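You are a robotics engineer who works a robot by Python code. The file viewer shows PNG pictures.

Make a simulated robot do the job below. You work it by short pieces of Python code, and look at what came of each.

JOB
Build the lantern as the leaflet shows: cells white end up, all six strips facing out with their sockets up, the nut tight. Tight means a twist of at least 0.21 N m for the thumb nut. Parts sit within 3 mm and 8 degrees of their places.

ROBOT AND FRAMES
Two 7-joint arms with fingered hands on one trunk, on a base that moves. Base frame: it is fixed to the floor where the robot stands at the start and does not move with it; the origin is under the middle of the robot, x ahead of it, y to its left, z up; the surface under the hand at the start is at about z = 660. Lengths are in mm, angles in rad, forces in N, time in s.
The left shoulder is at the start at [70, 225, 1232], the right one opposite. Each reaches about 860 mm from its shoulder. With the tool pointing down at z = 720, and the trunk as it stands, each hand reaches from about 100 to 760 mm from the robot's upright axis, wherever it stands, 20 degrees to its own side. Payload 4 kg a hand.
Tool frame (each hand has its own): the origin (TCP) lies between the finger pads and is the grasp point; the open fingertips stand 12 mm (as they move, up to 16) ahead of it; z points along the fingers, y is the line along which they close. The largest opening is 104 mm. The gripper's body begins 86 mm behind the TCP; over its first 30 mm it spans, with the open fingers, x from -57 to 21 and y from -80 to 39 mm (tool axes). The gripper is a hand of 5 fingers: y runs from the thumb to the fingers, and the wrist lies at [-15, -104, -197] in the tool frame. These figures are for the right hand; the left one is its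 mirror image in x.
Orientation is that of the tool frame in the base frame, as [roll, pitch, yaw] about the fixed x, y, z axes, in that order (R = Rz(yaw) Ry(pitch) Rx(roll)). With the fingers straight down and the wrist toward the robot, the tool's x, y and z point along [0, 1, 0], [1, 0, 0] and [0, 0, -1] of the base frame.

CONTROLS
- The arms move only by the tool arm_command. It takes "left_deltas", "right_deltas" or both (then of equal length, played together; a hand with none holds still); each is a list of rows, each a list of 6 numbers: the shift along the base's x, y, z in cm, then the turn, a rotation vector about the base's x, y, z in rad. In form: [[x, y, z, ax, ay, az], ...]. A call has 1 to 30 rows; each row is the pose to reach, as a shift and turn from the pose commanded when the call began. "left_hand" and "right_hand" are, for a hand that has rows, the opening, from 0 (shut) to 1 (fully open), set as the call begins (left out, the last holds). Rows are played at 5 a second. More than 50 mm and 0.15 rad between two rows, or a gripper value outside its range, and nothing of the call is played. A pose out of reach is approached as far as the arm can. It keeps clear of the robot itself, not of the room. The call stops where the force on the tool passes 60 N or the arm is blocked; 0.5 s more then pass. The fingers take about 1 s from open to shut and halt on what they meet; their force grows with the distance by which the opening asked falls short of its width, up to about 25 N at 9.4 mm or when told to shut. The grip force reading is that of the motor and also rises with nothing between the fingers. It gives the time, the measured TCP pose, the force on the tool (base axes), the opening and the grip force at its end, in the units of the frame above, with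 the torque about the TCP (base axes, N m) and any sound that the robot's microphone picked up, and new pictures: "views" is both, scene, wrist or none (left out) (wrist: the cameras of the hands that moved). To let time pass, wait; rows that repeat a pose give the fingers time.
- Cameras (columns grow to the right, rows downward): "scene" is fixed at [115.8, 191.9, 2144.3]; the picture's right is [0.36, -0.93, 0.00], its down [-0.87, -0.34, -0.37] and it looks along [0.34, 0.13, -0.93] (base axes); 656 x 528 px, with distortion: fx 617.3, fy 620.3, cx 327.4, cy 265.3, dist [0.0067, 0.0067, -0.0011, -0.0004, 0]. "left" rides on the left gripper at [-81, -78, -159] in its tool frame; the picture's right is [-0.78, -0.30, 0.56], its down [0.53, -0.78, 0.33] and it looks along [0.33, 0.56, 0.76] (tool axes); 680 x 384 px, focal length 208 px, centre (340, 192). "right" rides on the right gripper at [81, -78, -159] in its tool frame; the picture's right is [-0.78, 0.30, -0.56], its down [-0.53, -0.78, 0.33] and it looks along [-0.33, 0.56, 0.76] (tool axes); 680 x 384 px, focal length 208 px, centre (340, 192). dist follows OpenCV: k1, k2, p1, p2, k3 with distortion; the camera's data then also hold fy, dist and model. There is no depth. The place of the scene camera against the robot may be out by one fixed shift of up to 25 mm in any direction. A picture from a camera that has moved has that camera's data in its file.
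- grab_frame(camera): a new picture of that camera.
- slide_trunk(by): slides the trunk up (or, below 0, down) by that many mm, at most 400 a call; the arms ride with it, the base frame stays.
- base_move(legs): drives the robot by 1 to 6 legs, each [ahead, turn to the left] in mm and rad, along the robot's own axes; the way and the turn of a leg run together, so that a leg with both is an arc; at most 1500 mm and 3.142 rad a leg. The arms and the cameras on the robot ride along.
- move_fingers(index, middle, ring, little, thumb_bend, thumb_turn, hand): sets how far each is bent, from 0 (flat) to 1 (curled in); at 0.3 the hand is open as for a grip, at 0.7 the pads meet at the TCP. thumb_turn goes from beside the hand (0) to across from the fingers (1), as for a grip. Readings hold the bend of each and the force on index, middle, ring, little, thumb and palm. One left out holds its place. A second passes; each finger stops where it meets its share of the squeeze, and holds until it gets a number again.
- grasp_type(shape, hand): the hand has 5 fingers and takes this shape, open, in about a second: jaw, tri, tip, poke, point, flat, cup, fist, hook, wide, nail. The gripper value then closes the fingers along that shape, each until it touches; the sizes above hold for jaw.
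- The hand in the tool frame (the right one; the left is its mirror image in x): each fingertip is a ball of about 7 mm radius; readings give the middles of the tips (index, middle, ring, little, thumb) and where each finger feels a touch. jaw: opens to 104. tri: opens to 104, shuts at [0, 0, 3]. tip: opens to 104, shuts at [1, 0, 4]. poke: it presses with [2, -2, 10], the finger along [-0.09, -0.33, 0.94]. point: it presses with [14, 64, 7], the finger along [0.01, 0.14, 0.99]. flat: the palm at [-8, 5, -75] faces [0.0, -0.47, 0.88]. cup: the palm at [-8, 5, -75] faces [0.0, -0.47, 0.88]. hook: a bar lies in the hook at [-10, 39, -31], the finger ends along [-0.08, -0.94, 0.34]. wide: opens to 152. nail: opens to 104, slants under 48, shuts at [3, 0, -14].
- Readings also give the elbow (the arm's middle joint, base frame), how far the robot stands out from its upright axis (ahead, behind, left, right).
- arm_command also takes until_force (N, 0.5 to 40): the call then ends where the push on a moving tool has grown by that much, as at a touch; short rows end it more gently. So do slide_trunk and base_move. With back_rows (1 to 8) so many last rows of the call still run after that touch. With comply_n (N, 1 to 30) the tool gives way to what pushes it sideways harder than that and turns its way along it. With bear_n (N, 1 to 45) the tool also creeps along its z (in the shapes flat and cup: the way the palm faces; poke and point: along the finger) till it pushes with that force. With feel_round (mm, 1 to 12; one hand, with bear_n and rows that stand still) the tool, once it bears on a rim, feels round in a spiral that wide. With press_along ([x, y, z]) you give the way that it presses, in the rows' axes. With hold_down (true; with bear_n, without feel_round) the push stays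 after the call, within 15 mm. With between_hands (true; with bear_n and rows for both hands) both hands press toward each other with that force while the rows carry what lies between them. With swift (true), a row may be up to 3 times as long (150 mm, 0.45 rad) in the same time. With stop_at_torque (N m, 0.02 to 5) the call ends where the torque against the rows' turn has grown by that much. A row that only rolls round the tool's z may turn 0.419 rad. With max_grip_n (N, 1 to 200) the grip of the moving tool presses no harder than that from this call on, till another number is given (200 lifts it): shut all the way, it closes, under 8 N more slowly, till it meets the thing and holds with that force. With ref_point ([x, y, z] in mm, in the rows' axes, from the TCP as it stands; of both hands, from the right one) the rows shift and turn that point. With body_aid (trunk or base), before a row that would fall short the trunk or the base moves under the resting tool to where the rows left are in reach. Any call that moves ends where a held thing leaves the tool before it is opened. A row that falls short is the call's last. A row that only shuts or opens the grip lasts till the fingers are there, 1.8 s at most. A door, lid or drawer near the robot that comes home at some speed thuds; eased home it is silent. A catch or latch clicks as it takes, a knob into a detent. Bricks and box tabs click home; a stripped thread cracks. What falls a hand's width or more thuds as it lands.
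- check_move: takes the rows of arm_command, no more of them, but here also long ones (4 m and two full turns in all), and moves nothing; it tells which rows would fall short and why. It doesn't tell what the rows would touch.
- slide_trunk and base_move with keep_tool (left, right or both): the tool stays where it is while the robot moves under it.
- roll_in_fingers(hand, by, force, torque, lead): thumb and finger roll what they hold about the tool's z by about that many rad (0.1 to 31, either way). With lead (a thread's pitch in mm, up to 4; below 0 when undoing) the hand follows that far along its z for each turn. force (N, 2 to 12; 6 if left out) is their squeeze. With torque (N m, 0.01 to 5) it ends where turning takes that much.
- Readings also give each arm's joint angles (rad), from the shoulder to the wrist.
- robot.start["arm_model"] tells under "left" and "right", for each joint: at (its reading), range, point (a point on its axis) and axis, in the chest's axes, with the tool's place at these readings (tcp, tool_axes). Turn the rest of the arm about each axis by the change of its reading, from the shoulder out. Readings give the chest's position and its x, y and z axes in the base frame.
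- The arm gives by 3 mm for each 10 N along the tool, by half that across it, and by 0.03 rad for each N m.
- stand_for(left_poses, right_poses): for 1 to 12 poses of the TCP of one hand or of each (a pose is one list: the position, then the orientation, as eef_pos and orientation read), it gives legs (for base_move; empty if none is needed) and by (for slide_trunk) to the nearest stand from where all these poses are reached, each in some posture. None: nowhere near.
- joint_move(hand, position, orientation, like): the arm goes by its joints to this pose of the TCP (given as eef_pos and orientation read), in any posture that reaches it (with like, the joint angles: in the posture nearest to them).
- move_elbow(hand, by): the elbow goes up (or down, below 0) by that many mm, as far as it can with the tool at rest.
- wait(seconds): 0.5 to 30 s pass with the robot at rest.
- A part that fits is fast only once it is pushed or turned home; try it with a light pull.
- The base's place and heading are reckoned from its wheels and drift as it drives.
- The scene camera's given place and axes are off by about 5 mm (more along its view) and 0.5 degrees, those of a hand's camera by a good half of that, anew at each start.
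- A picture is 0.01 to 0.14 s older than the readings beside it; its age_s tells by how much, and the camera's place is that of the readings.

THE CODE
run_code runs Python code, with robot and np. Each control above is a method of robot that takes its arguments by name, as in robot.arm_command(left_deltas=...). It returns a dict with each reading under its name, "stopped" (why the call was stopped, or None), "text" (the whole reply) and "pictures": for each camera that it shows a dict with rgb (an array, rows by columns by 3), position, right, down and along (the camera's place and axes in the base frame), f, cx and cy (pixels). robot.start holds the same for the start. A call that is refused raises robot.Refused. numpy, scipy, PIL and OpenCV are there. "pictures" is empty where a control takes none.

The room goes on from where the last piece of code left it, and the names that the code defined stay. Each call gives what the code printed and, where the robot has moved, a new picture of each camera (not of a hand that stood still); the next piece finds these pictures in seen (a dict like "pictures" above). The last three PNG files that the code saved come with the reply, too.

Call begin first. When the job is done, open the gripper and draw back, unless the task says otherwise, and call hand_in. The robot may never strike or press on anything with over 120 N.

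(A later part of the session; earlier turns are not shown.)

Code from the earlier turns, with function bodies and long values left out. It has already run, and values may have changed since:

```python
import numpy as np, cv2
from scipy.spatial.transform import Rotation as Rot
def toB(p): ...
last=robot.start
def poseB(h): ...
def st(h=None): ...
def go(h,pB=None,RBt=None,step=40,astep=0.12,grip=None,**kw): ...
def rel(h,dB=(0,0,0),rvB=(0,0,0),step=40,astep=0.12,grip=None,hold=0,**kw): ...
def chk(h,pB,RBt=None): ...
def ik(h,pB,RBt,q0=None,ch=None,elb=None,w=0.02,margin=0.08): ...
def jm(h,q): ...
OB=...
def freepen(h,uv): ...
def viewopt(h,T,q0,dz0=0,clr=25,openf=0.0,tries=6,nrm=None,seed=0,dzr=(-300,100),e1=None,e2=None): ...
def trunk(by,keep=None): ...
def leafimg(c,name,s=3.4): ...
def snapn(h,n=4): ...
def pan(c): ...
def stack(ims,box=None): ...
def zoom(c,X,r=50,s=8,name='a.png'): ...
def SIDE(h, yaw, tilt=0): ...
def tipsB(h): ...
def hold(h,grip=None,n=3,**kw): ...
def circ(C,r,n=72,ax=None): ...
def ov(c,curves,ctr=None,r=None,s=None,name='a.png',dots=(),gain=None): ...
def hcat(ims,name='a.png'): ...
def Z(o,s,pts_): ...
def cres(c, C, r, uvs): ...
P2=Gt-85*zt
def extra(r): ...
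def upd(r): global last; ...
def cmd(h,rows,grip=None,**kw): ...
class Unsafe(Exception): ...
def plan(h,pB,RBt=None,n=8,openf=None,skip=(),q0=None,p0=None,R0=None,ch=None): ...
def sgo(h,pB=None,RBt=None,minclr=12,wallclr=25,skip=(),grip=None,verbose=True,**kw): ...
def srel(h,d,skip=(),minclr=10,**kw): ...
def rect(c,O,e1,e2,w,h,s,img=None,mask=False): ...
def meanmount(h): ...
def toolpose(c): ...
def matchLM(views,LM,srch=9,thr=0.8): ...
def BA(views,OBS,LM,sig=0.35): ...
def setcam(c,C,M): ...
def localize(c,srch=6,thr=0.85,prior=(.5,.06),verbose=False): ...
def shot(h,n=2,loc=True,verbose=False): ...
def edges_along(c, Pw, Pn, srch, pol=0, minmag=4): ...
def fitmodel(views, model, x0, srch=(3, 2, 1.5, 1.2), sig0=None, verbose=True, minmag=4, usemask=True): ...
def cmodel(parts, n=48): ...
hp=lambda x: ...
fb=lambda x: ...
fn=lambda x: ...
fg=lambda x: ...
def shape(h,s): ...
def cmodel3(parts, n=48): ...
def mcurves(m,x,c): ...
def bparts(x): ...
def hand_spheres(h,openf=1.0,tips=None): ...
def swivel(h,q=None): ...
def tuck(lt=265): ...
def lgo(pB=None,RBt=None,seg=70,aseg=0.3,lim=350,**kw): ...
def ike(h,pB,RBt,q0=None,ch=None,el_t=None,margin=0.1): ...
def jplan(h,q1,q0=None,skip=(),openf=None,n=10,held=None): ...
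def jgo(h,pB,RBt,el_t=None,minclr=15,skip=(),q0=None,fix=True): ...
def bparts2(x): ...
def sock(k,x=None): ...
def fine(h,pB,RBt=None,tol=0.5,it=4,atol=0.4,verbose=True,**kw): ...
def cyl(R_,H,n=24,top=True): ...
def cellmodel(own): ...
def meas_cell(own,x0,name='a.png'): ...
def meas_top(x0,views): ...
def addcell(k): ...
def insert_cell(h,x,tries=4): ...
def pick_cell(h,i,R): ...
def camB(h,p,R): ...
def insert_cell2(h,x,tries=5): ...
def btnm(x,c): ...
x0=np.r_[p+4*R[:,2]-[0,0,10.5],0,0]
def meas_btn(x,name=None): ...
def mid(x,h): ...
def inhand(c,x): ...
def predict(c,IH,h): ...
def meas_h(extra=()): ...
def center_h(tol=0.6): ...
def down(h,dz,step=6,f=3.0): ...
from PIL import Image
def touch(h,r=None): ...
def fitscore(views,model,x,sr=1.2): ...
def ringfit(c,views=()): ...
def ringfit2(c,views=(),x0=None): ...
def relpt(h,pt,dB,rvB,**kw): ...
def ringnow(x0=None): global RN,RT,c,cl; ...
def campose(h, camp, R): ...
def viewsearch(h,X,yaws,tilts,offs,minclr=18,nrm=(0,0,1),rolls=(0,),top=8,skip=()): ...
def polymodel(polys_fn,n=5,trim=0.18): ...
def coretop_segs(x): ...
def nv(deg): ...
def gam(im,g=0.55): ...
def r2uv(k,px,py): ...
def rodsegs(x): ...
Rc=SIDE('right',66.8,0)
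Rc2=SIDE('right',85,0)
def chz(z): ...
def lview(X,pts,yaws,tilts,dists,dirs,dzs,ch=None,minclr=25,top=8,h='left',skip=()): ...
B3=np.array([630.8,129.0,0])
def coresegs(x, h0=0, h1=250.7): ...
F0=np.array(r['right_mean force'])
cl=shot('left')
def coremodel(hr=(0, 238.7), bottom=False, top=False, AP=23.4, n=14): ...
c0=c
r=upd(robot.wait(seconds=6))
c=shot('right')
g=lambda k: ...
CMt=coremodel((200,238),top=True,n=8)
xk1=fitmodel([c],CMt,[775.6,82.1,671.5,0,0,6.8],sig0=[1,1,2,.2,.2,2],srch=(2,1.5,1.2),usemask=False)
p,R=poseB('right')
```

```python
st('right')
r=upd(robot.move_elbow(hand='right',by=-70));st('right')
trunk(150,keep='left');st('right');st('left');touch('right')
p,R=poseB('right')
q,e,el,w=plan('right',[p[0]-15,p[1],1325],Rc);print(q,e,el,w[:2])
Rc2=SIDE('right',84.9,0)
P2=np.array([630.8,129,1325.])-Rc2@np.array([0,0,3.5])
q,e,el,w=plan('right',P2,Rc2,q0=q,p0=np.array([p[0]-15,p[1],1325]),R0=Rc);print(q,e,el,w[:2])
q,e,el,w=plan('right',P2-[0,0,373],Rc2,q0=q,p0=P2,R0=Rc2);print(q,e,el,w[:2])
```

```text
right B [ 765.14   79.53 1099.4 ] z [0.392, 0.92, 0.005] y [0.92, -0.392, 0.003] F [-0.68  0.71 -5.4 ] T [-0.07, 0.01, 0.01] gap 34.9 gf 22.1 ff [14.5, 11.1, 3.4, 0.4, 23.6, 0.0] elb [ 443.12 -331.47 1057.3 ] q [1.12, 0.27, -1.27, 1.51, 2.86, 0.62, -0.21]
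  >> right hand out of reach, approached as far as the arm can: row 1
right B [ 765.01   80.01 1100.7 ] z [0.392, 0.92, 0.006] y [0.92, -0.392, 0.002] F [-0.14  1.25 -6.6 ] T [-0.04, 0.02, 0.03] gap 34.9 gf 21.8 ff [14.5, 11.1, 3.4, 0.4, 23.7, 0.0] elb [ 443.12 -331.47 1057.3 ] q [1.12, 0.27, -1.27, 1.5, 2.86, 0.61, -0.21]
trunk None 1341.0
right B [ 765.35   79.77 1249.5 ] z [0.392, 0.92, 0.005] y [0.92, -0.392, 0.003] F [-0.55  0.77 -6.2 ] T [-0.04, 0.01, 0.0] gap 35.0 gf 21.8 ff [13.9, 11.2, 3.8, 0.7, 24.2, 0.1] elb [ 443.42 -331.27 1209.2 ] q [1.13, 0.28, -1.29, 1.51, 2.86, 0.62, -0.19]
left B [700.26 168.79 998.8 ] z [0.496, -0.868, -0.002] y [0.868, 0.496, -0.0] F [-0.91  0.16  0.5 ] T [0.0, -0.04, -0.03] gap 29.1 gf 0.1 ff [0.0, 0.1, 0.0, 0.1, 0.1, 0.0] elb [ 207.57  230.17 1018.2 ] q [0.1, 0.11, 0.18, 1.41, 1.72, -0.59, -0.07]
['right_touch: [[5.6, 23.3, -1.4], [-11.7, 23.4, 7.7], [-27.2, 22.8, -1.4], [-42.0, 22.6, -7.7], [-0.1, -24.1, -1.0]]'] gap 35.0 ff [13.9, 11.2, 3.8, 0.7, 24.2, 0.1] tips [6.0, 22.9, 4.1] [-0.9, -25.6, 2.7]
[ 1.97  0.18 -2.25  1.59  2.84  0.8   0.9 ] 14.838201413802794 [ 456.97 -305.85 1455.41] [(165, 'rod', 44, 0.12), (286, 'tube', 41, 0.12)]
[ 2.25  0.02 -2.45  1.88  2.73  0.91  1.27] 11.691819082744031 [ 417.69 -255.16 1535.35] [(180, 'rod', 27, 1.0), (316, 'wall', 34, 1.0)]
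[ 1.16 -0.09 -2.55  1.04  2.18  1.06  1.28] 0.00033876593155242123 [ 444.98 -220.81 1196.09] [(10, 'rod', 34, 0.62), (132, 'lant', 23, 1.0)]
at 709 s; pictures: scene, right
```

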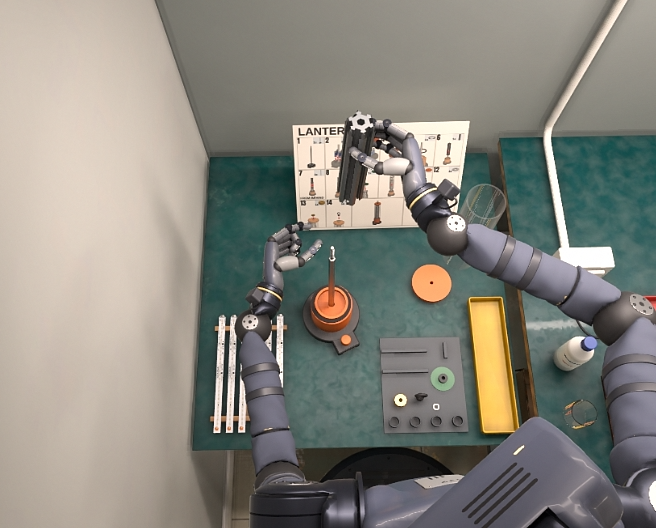

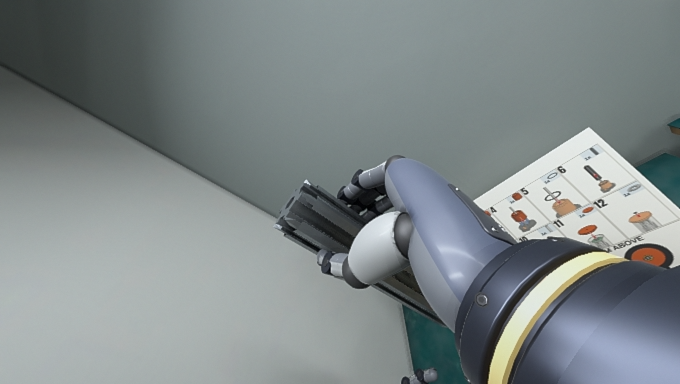

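```python
p,R=poseB('right')
chk('right',[p[0]-15,p[1],1325],Rc)
chk('right',P2,Rc2)
# look for a pose nearby with q6=0
q0=np.array(last['right_joint angles'])
for z in(1250,1150,1100,1050,1000):
    q,e,el,w=ik('right',[p[0],p[1],z],Rc,q0);print(z,q,round(e,1),el.round())
for yaw in(55,45,35,25):
    q,e,el,w=ik('right',p,SIDE('right',yaw,0),q0);print(yaw,q,round(e,1),el.round())
```

```text
right hand would fall short: row 1, 2 (row 1: joint 5 at its end (1 is at the shoulder); short by 16.0 mm and 0.0 rad; another posture of the arm reaches the last pose; with body_aid the robot looks for a place from which the rows are in reach)
every row is in reach
1250 [ 1.51  0.28 -1.82  1.5   2.78  0.74  0.41] 1.7 [ 471. -335. 1316.]
1150 [ 0.9   0.21 -1.22  1.34  2.49  0.48 -0.02] 0.0 [ 411. -313. 1144.]
1100 [ 0.85  0.18 -1.24  1.22  2.21  0.44  0.24] 0.0 [ 400. -301. 1129.]
1050 [ 0.93  0.15 -1.51  1.06  2.    0.55  0.66] 0.0 [ 415. -291. 1145.]
1000 [ 0.95  0.06 -1.71  0.84  1.88  0.65  0.97] 0.0 [ 417. -261. 1146.]
55 [ 1.09  0.19 -1.27  1.52  2.78  0.91 -0.2 ] 0.0 [ 444. -305. 1195.]
45 [ 1.07  0.09 -1.26  1.49  2.7   1.13 -0.21] 0.0 [ 442. -273. 1187.]
35 [ 1.05 -0.02 -1.24  1.41  2.61  1.32 -0.21] 0.0 [ 439. -235. 1181.]
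25 [ 1.03 -0.15 -1.22  1.28  2.51  1.47 -0.21] 0.0 [ 432. -194. 1181.]
at 709 s; pictures: scene
```

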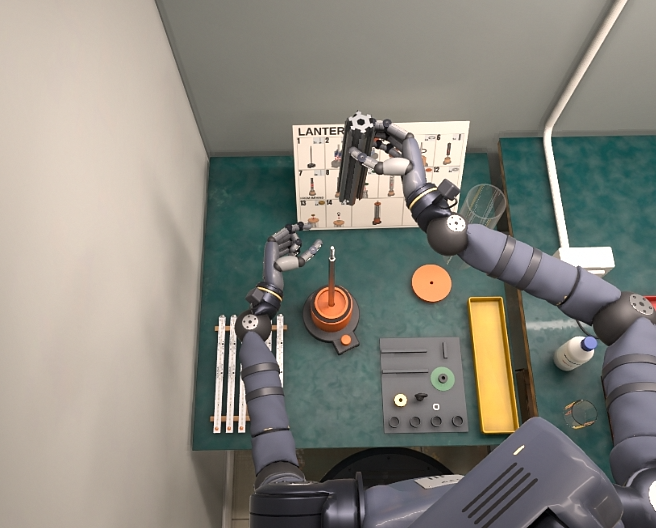

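```python
p,R=poseB('right')
chk('right',[p[0]-25,p[1]+10,p[2]],Rc2)
r=go('right',[p[0]-25,p[1]+10,p[2]],Rc2,step=15,astep=0.05);st('right')
trunk(75,keep='left');touch('right')
chk('right',P2,Rc2)
r=go('right',P2,Rc2,step=15,astep=0.05);touch('right')
r=upd(robot.wait(seconds=0.6));st('right');st('left')
c=shot('right');cl=shot('left');print(c['nloc'],cl['nloc'])
CMb=coremodel((2,60),bottom=True)
x0=[630.8,129,1126,0,0,24.9]
ov(cl,mcurves(CMb,x0,cl)+[np.array([[630.8,129,z] for z in(1042.4,1094.5)])],r=110,s=4,name='r2.png',gain=.6)
```

```text
every row is in reach
right B [ 740.52   89.35 1248.6 ] z [0.092, 0.996, -0.003] y [0.996, -0.092, -0.002] F [-0.15  0.17 -6.4 ] T [-0.06, -0.02, -0.04] gap 35.0 gf 22.5 ff [14.2, 10.8, 3.9, 0.4, 24.7, 0.0] elb [ 449.18 -361.12 1252.8 ] q [1.28, 0.36, -1.46, 1.46, 2.78, 0.24, 0.1]
trunk None 1412.6
['right_touch: [[6.2, 23.9, -1.4], [-12.2, 22.2, 7.5], [-27.8, 21.8, -0.9], [-42.6, 23.4, -7.9], [-0.3, -23.7, -0.8]]'] gap 35.0 ff [14.2, 11.0, 3.8, 0.4, 24.9, 0.1] tips [6.0, 22.9, 4.1] [-0.9, -25.6, 2.7]
every row is in reach
['right_touch: [[5.9, 24.1, -0.7], [-11.4, 23.5, 7.9], [-27.4, 23.6, -1.1], [-41.7, 23.0, -7.4], [-0.8, -22.9, -1.2]]'] gap 35.2 ff [14.5, 10.5, 3.8, 0.3, 24.8, 0.1] tips [6.0, 22.9, 4.1] [0.4, -26.2, 2.6]
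right B [ 630.53  126.36 1326.3 ] z [0.084, 0.996, -0.0] y [0.996, -0.084, 0.002] F [-0.3 -0.2 -6.9] T [-0.06, 0.0, 0.02] gap 35.2 gf 22.2 ff [14.4, 10.7, 3.9, 0.5, 24.9, 0.0] elb [ 457.32 -365.77 1355.6 ] q [1.38, 0.38, -1.68, 1.83, 2.74, 0.64, 0.22]
left B [700.14 168.51 999.2 ] z [0.496, -0.868, -0.002] y [0.868, 0.496, -0.0] F [0.02 0.32 0.5 ] T [0.04, 0.03, -0.02] gap 29.1 gf 0.0 ff [0.0, 0.0, 0.0, 0.0, 0.1, 0.0] elb [ 232.53  207.01 1097.5 ] q [0.18, 0.03, 0.3, 1.09, 1.88, -0.74, -0.45]
27 19
at 715 s; pictures: scene, right, r2.png
```

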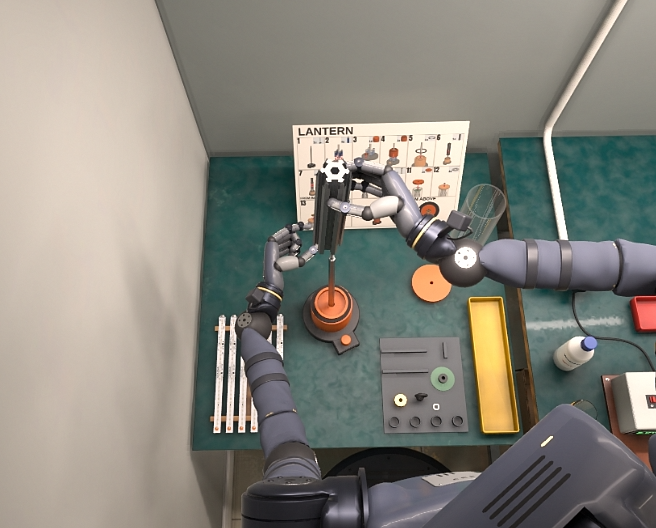

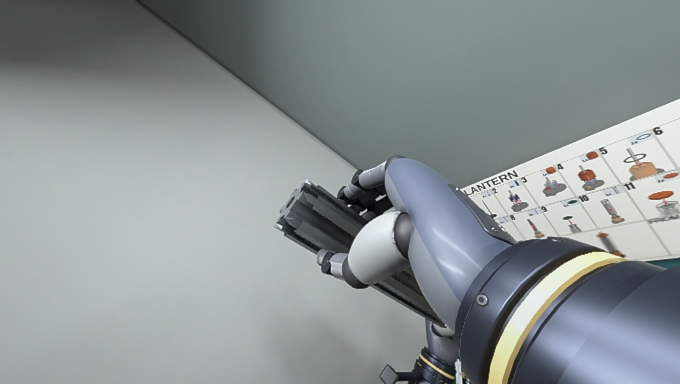

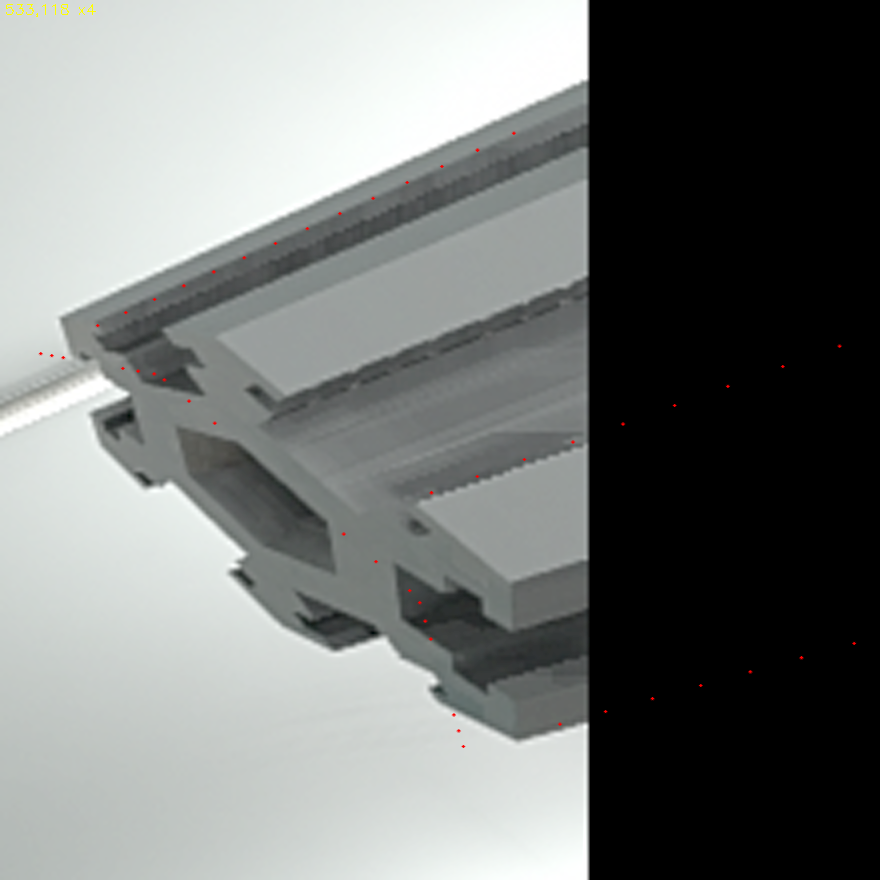

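```python
cl=shot('left',4)
im=gam(rect(cl,[630.8+35,129+35,1128.5],[0,-1,0],[-1,0,0],70,70,12),.7)
Image.fromarray(im).save('r2.png')
Image.fromarray(gam(zoom(cl,(600,235),80,7,None),.7)).save('r1.png')
print(toB(cl['position']))
```

```text
[ 551.83  268.58 1078.75]
at 715 s; pictures: r2.png, r1.png
```

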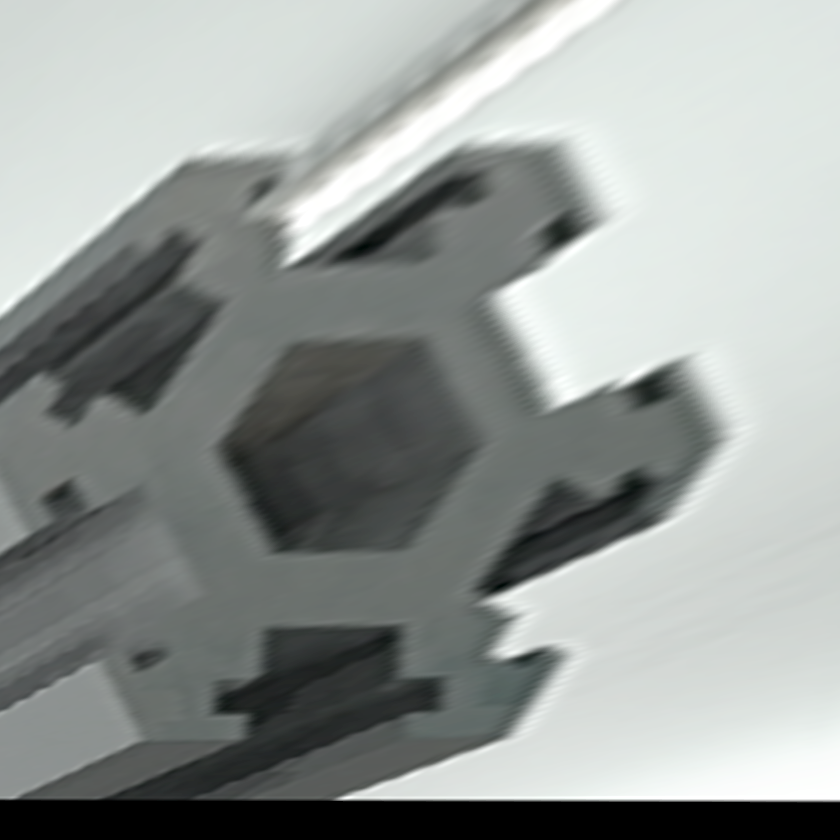

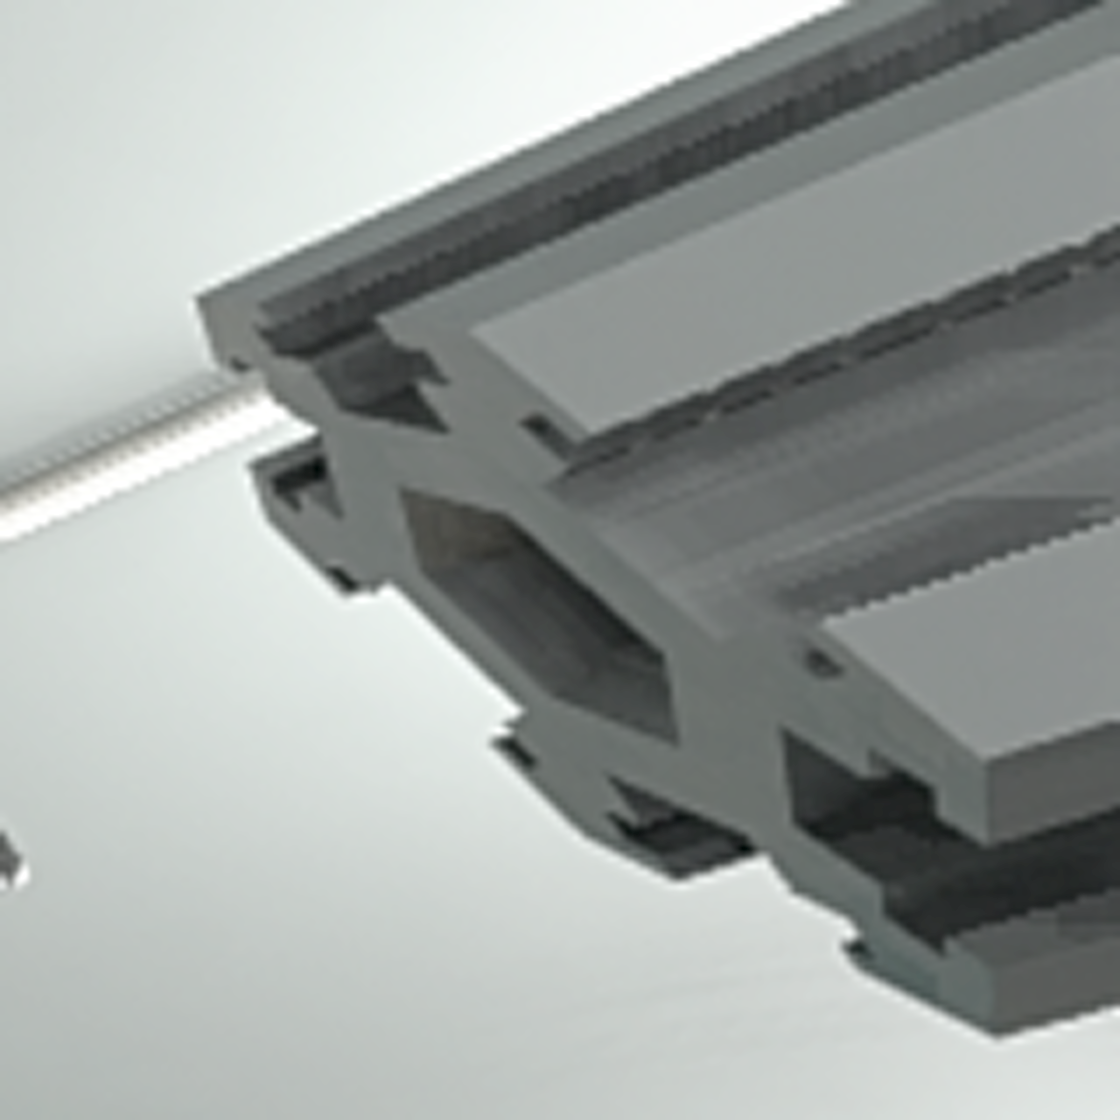

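```python
def footsegs(x):
    R=Rot.from_rotvec(np.radians([x[3],x[4],0])).as_matrix();S=[];t3=np.tan(np.pi/6);ap=x[6] if len(x)>6 else 8.7
    for k in range(6):
        n=nv(x[5]+30+60*k);e=nv(x[5]+120+60*k)
        S+=[(ap*n-ap*t3*e,ap*n+ap*t3*e),(14.25*n-5.1*e,14.25*n+5.1*e)]
        for s in(-1,1):S+=[(23.4*n+6.3*s*e,23.4*n+13.5*s*e)]
    return [(R@A+x[:3],R@B+x[:3]) for A,B in S]
def joinm(*ms):
    def m(x,c):
        o=[k(x,c) for k in ms];return tuple(np.concatenate([a[i] for a in o]) for i in range(3))
    return m
FM=joinm(polymodel(footsegs,n=4),coremodel((2,30),n=8))
def multi(views,model,x0,pert,sig0,srch=(3,2,1.5,1.2),**kw):
    b=[]
    for d in pert:
        x=fitmodel(views,model,np.array(x0,float)+np.r_[d,np.zeros(len(x0)-len(d))],sig0=sig0,srch=srch,verbose=False,**kw);b.append((fitscore(views,model,x),x))
    s,x=max(b,key=lambda t:t[0]);print('best',x,'score',round(s),'of',int(model(x,views[0])[2].sum()));return x
xf=multi([cl],FM,[629,135,1128.5,0,0,25,8.7],[(0,0,0),(-1,2,0),(1,-2,0),(-2,3,-1),(1,1,0)],[3,3,3,.5,.5,4,.5])
def thr(x,c):
    cp=toB(c['position']);d=cp[:2]-x[:2];a0=np.degrees(np.arctan2(d[1],d[0]));P_=[]
    for s in(-1,1):P_+=[np.r_[x[:2],z]+x[2]*nv(a0+s*89) for z in np.linspace(1048,1090,14)]
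    P_=np.array(P_);return P_,P_+[0,0,.3],np.ones(len(P_),bool)
xt_=fitmodel([cl],thr,[630.8,129,4],sig0=[.5,.5,1],srch=(2,1.5))
ov(cl,mcurves(FM,xf,cl)+mcurves(thr,xt_,cl),r=130,s=4,name='r2.png',gain=.7)
p,R=c['tool'];print(p,R)
```

```text
best [ 626.84  138.04 1127.39    2.59    0.83   27.66    8.43] score 91 of 128
fit [630.85 129.02   3.31] n [27] med 0.2
[ 630.33  126.37 1326.25] [[-0.    1.    0.08]
 [-0.   -0.08  1.  ]
 [ 1.    0.    0.  ]]
at 715 s; pictures: r2.png
```

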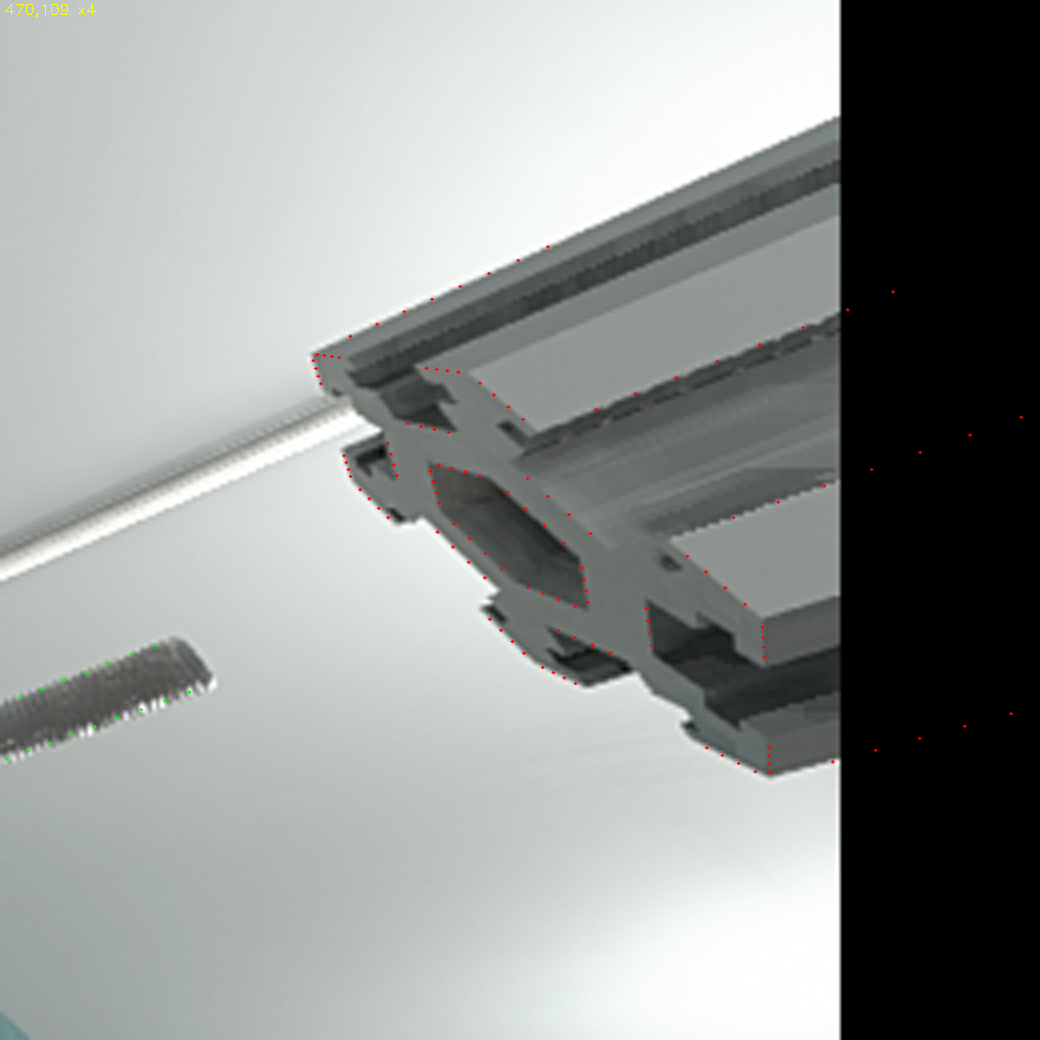

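```python
def axpt(x,h): return mid(np.array(x[:5],float),h)
def corefix(x,z,f=1.0,**kw):
    d=np.array([630.8,129.0,z])-x[:3];rv=np.radians([-x[3]*f,-x[4]*f,24.9-x[5]])
    return relpt('right',x[:3],d,rv,step=6,astep=0.02,hold=1,**kw)
xf[3:5]=2.45,0.95
r=corefix(xf,1110);st('right')
cl=shot('left',3);c=shot('right')
xf=multi([cl],FM,[630.8,129,1110,0,0,25,8.45],[(0,0,0),(-1,2,0),(1,-2,0),(1,1,0),(-1,-1,0),(0,0,1),(0,0,-1)],[3,3,3,.5,.5,4,.05])
p,R=c['tool'];g_=p+R@[0,0,3.5];print('grip',g_,'tilt from grip',np.degrees((xf[1]-g_[1])/199),np.degrees(-(xf[0]-g_[0])/199))
ov(cl,mcurves(FM,xf,cl)+mcurves(thr,xt_,cl),r=130,s=4,name='r2.png',gain=.7)
```

```text
right B [ 631.29  126.91 1309.1 ] z [0.131, 0.991, -0.033] y [0.991, -0.131, 0.025] F [ 0.18 -0.08 -6.4 ] T [-0.0, -0.01, 0.03] gap 35.2 gf 21.8 ff [14.5, 10.3, 3.8, 0.3, 24.9, 0.0] elb [ 460.19 -357.76 1350.  ] q [1.37, 0.36, -1.71, 1.83, 2.74, 0.71, 0.18]
best [ 630.39  131.73 1110.18    0.76   -0.1    24.83    8.45] score 98 of 120
grip [ 630.59  129.27 1308.86] tilt from grip 0.7099247417936149 0.05726409347353729
at 716 s; pictures: scene, right, r2.png
```

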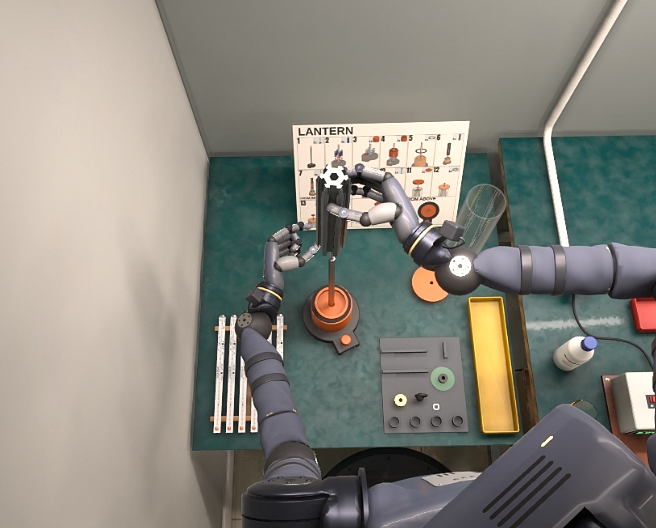

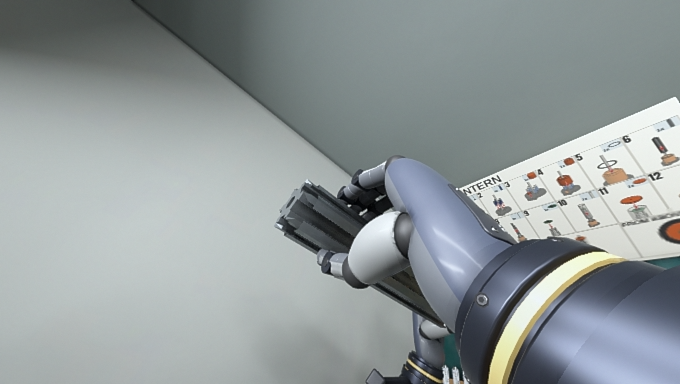

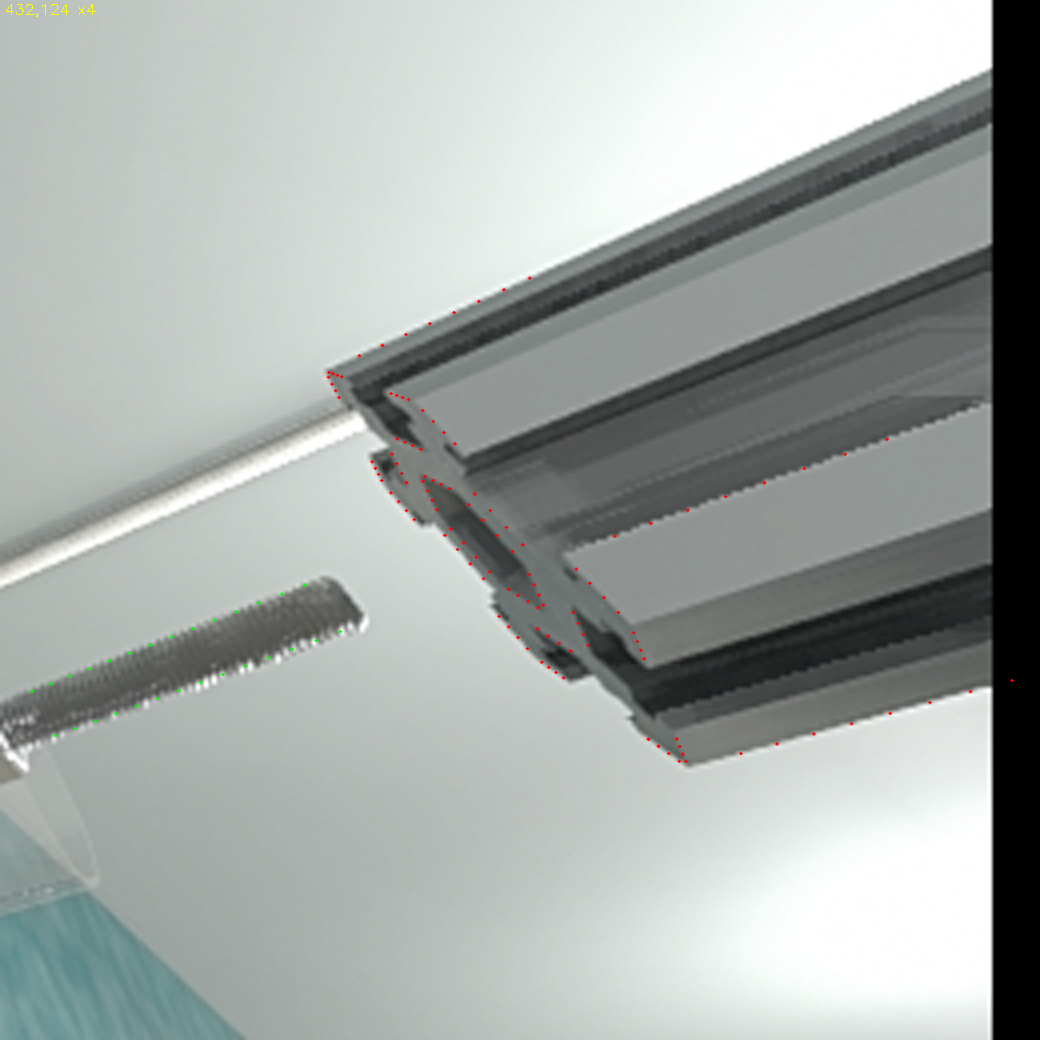

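```python
xf[3:5]=0.73,0.0
r=corefix(xf,1102)
cl=shot('left',2);c=shot('right')
xf=multi([cl],FM,[630.8,129,1102,0,0,25,8.45],[(0,0,0),(-1,2,0),(1,-2,0),(1,1,0),(-1,-1,0),(0,0,1),(0,0,-1)],[3,3,3,.5,.5,4,.05])
p,R=c['tool'];g_=p+R@[0,0,3.5];print('grip',g_)
if np.hypot(*(xf[:2]-B3[:2]))<2:
    r=rel('right',[0,0,-(xf[2]-1050)],step=5,until_force=3);print(r['stopped']);st('right')
    cl=shot('left',2);c=shot('right')
    CMs=coremodel((2,70),bottom=True)
    xf=multi([cl],CMs,[630.8,129,1050,0,0,25],[(0,0,0),(-1,2,0),(1,-2,0),(1,1,0),(-1,-1,0),(0,0,1),(0,0,-1)],[3,3,3,.5,.5,4])
    p,R=c['tool'];g_=p+R@[0,0,3.5];print('grip',g_)
    ov(cl,mcurves(CMs,xf,cl),r=130,s=4,name='r2.png',gain=.7)
```

```text
best [ 632.35  127.31 1101.79   -0.34   -0.45   24.48    8.45] score 90 of 120
grip [ 630.95  128.75 1301.38]
at 717 s; pictures: scene, right
```

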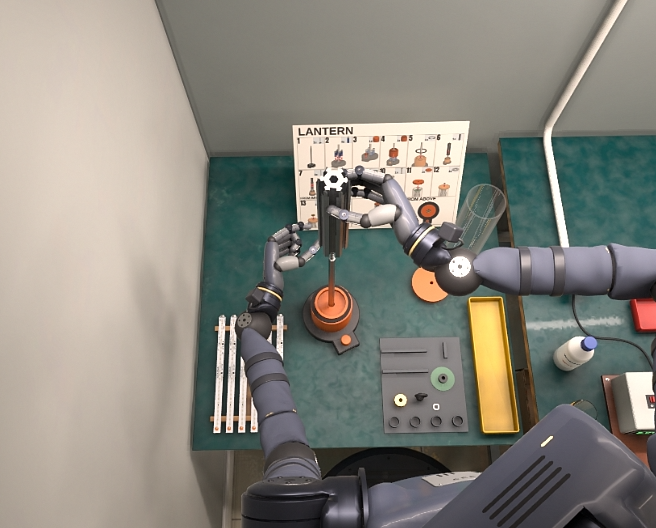

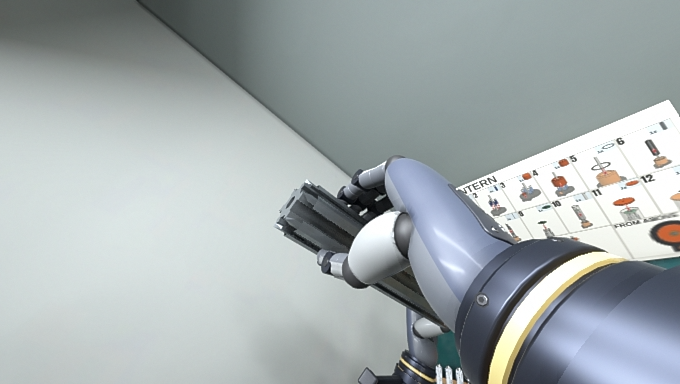

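```python
r=rel('right',[-0.6,0.7,0],hold=1)
r=rel('right',[0,0,-(xf[2]-1050)],step=5,until_force=3);print(r['stopped']);st('right')
cl=shot('left',2);c=shot('right')
CMs=coremodel((2,70),bottom=True)
xf=multi([cl],CMs,[630.8,129,1050,0,0,25],[(0,0,0),(-1,2,0),(1,-2,0),(1,1,0),(-1,-1,0),(0,0,1),(0,0,-1)],[3,3,3,.5,.5,4])
p,R=c['tool'];g_=p+R@[0,0,3.5];print('grip',g_)
ov(cl,mcurves(CMs,xf,cl),r=130,s=4,name='r2.png',gain=.7)
```

```text
None
right B [ 630.45  127.47 1249.  ] z [0.132, 0.99, -0.05] y [0.991, -0.131, 0.026] F [-0.32  0.02 -7.5 ] T [0.03, -0.02, 0.03] gap 35.2 gf 21.8 ff [14.4, 9.8, 3.6, 0.2, 24.7, 0.1] elb [ 448.37 -353.11 1308.4 ] q [1.24, 0.34, -1.73, 1.75, 2.57, 0.69, 0.24]
best [ 631.36  128.88 1049.51   -0.04   -0.24   24.64] score 55 of 60
grip [ 630.72  130.23 1248.56]
at 720 s; pictures: scene, right, r2.png
```

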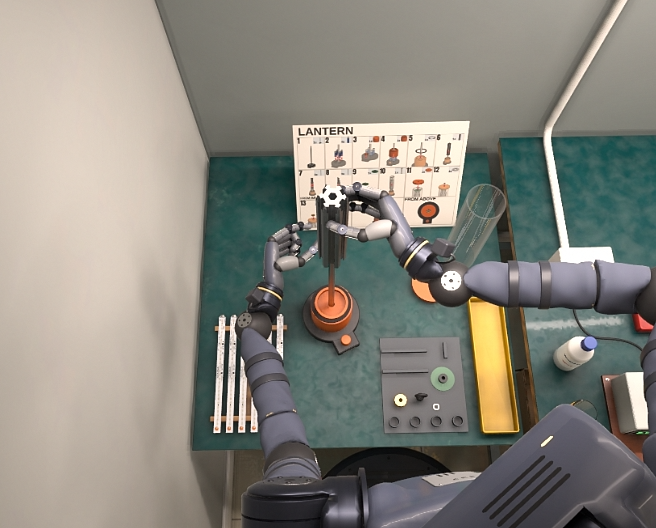

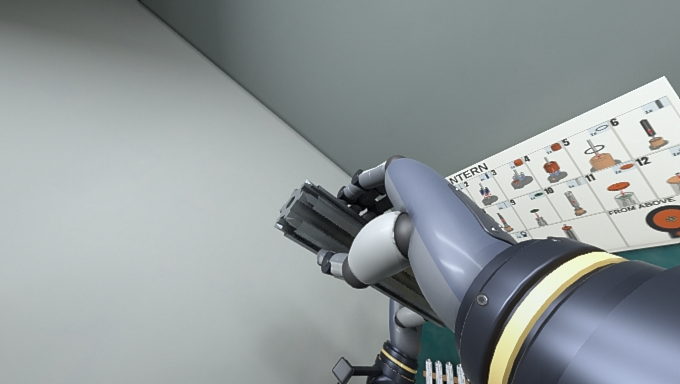

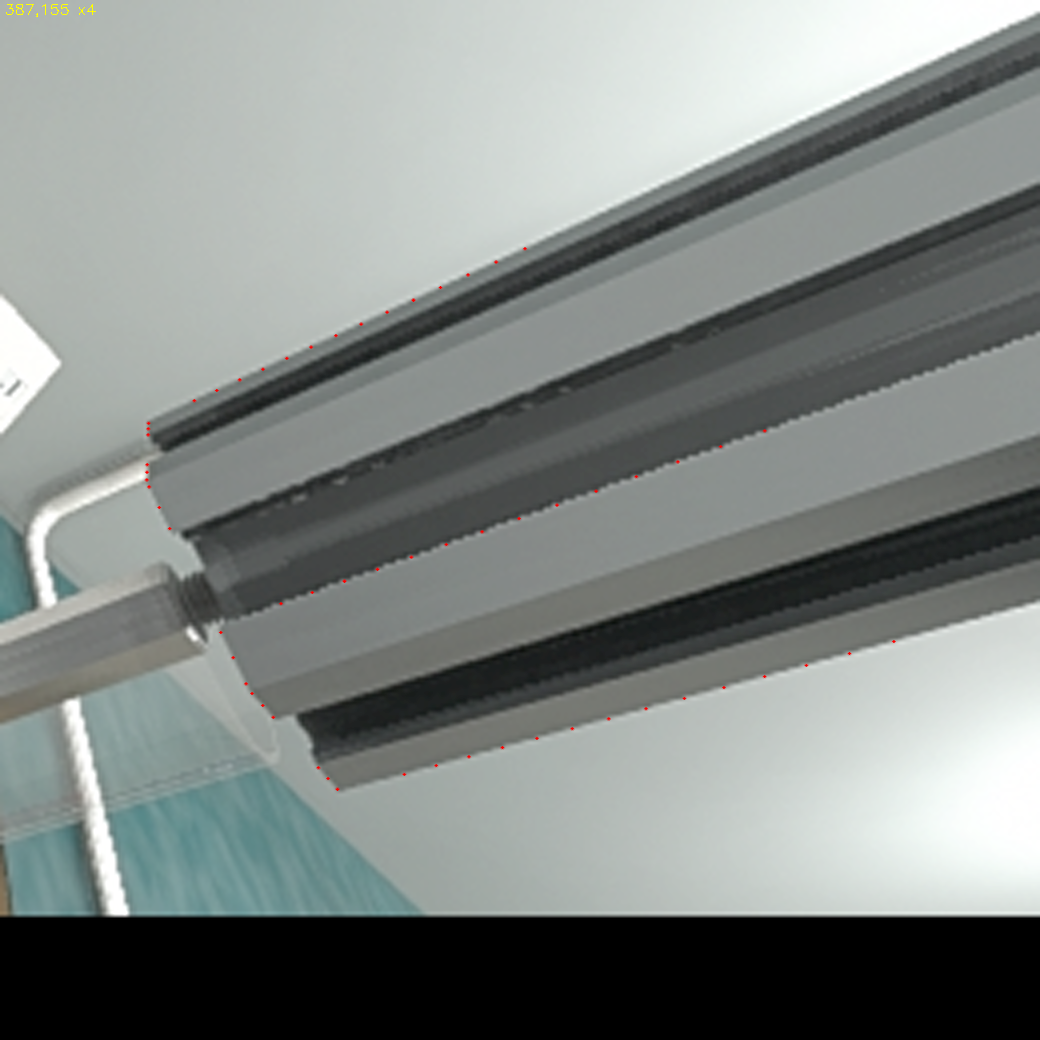

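```python
r=rel('right',[-0.3,-0.3,-35],step=3,until_force=4);print(r['stopped']);st('right');touch('right')
srel('left',[-25,60,-20]);st('left')
cl=shot('left',2);c=shot('right')
p,R=c['tool'];g_=p+R@[0,0,3.5];print('grip',g_)
```

```text
None
right B [ 631.05  126.58 1214.  ] z [0.132, 0.99, -0.05] y [0.991, -0.131, 0.026] F [ 0.26  0.11 -5.8 ] T [-0.03, 0.05, 0.01] gap 35.2 gf 22.5 ff [14.8, 9.5, 3.3, 0.3, 24.9, 0.0] elb [ 437.75 -351.32 1290.1 ] q [1.17, 0.33, -1.74, 1.69, 2.45, 0.66, 0.3]
['right_touch: [[6.7, 23.2, 0.3], [-10.6, 22.9, 8.3], [-28.4, 23.2, -0.5], -, [-0.1, -24.0, -0.9]]'] gap 35.2 ff [14.8, 9.5, 3.3, 0.3, 24.9, 0.0] tips [6.0, 22.9, 4.1] [-0.1, -26.3, 3.5]
left B [675.58 228.06 980.1 ] z [0.496, -0.868, -0.002] y [0.868, 0.496, -0.0] F [-0.29  0.34  0.2 ] T [-0.01, -0.01, -0.01] gap 29.1 gf 0.0 ff [0.1, 0.1, 0.1, 0.0, 0.0, 0.0] elb [ 228.37  233.92 1099.7 ] q [0.17, 0.12, 0.39, 0.99, 1.95, -0.88, -0.5]
grip [ 630.97  128.56 1214.3 ]
at 724 s; pictures: scene, right, left
```

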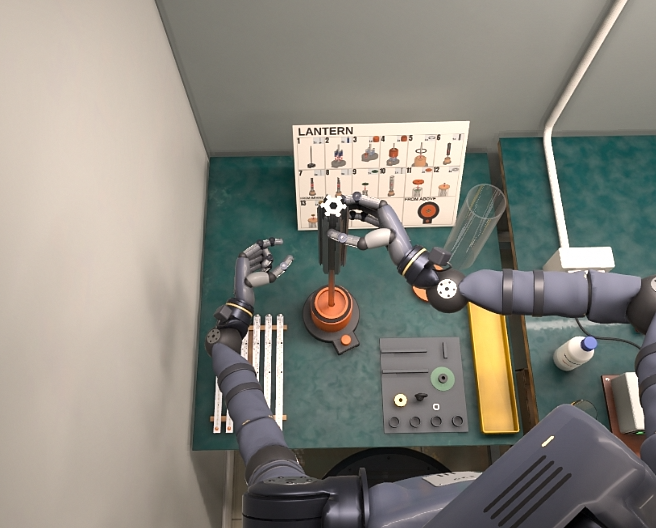

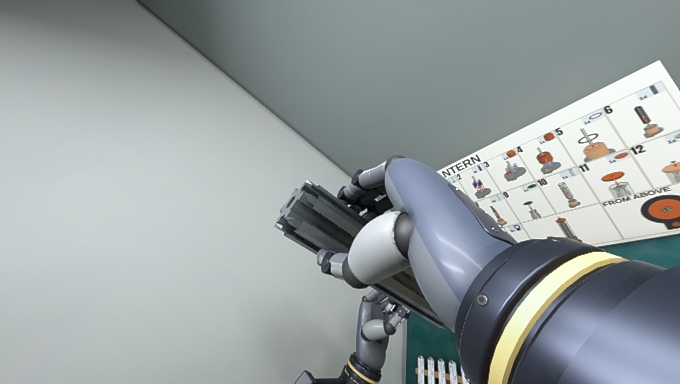

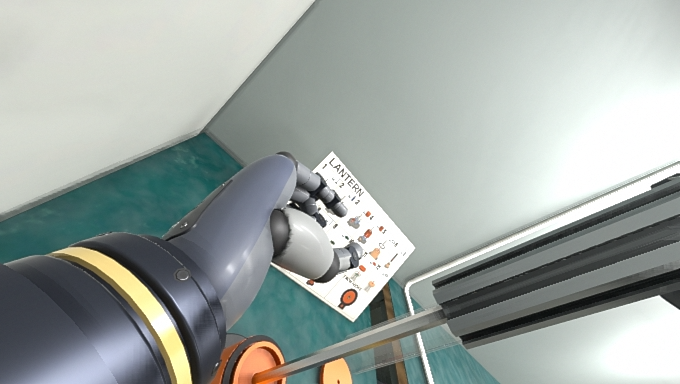

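```python
r=upd(robot.slide_trunk(by=-170,until_force=4));print(r['stopped'],r['chest position']);st('right');touch('right')
c=shot('right');p,R=c['tool'];g_=p+R@[0,0,3.5];print('grip',g_,'foot',g_[2]-199.3)
```

```text
None [89.2, 0.7, 1248.4]
right B [ 631.23  125.96 1044.5 ] z [0.134, 0.99, -0.052] y [0.991, -0.132, 0.031] F [ 0.07 -0.35 -6.1 ] T [-0.03, -0.12, 0.03] gap 35.2 gf 21.9 ff [16.2, 8.5, 3.3, 1.0, 26.0, 0.0] elb [ 442.02 -351.46 1120.6 ] q [1.16, 0.33, -1.74, 1.68, 2.44, 0.66, 0.31]
['right_touch: [[6.0, 24.3, 1.4], [-12.5, 23.5, 7.2], [-27.7, 22.4, -1.3], [-42.2, 21.1, -7.1], [0.0, -24.0, -1.1]]'] gap 35.2 ff [16.2, 8.5, 3.3, 1.0, 26.0, 0.0] tips [6.0, 22.9, 4.1] [-0.1, -26.3, 3.5]
grip [ 630.96  129.28 1043.88] foot 844.579796663181
at 735 s; pictures: scene, right, left
```

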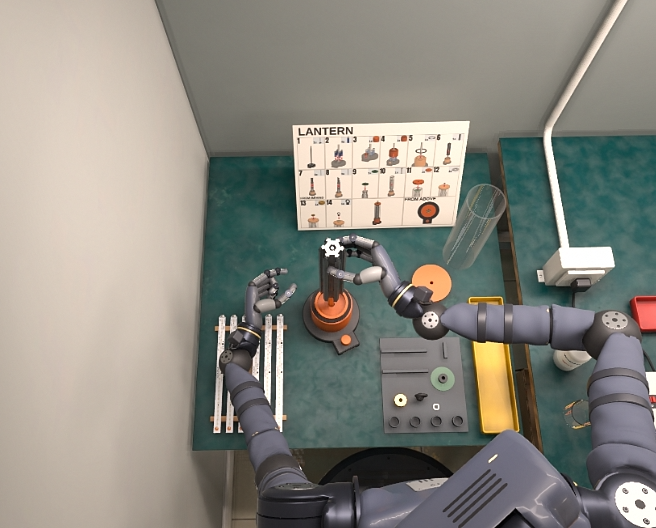

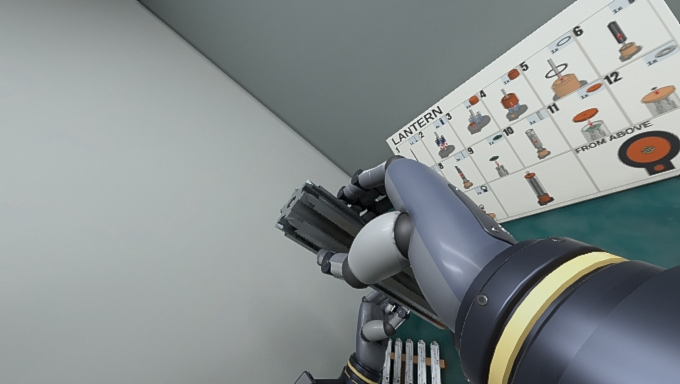

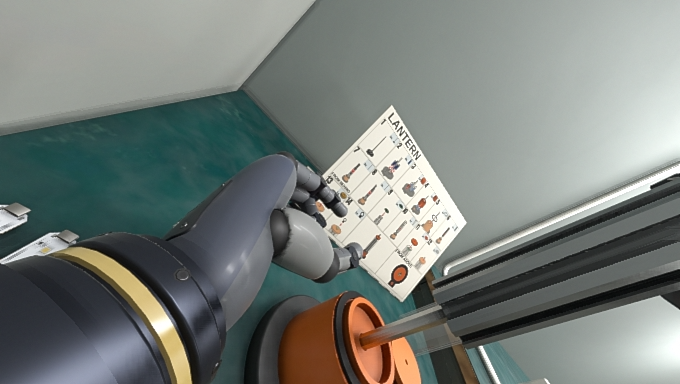

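```python
r=rel('right',[0,0,-82],step=5,until_force=5);print(r['stopped']);st('right')
if not r['stopped']:
    r=rel('right',[0,0,-14],step=1.5,until_force=5);print(r['stopped']);st('right')
touch('right')
c=shot('right');cl=shot('left');p,R=c['tool'];g_=p+R@[0,0,3.5];print('grip',g_,'foot',g_[2]-199.3)
```

```text
None
right B [632.   125.21 962.8 ] z [0.134, 0.99, -0.053] y [0.991, -0.132, 0.029] F [ 0.26  1.41 -6.2 ] T [0.0, -0.07, 0.03] gap 35.2 gf 22.1 ff [16.7, 8.0, 4.0, 1.7, 26.9, 0.1] elb [ 415.98 -335.64 1065.3 ] q [0.99, 0.28, -1.73, 1.49, 2.12, 0.62, 0.5]
  >> stopped in row 9 (right hand): the force on the tool changed by as much as was asked; the commanded pose now lies on the row's line, as far along as the tool got
stopped in row 9 (right hand): the force on the tool changed by as much as was asked; the commanded pose now lies on the row's line, as far along as the tool got
right B [631.48 125.53 954.5 ] z [0.134, 0.99, -0.053] y [0.991, -0.132, 0.031] F [ 0.28  0.42 -2.3 ] T [-0.05, -0.11, -0.02] gap 35.2 gf 21.8 ff [17.1, 7.6, 3.8, 1.7, 27.5, 0.0] elb [ 413.73 -334.28 1059.6 ] q [0.97, 0.27, -1.72, 1.45, 2.08, 0.61, 0.53]
['right_touch: [[7.3, 23.1, 0.9], [-12.1, 21.7, 6.7], [-27.6, 22.2, -0.9], [-40.9, 20.5, -9.3], [0.5, -24.2, -1.3]]'] gap 35.2 ff [17.1, 7.6, 3.8, 1.7, 27.5, 0.0] tips [7.2, 22.9, 3.9] [-0.1, -26.3, 3.5]
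grip [631.29 129.03 953.48] foot 754.1849943954048
at 742 s; pictures: scene, right
```

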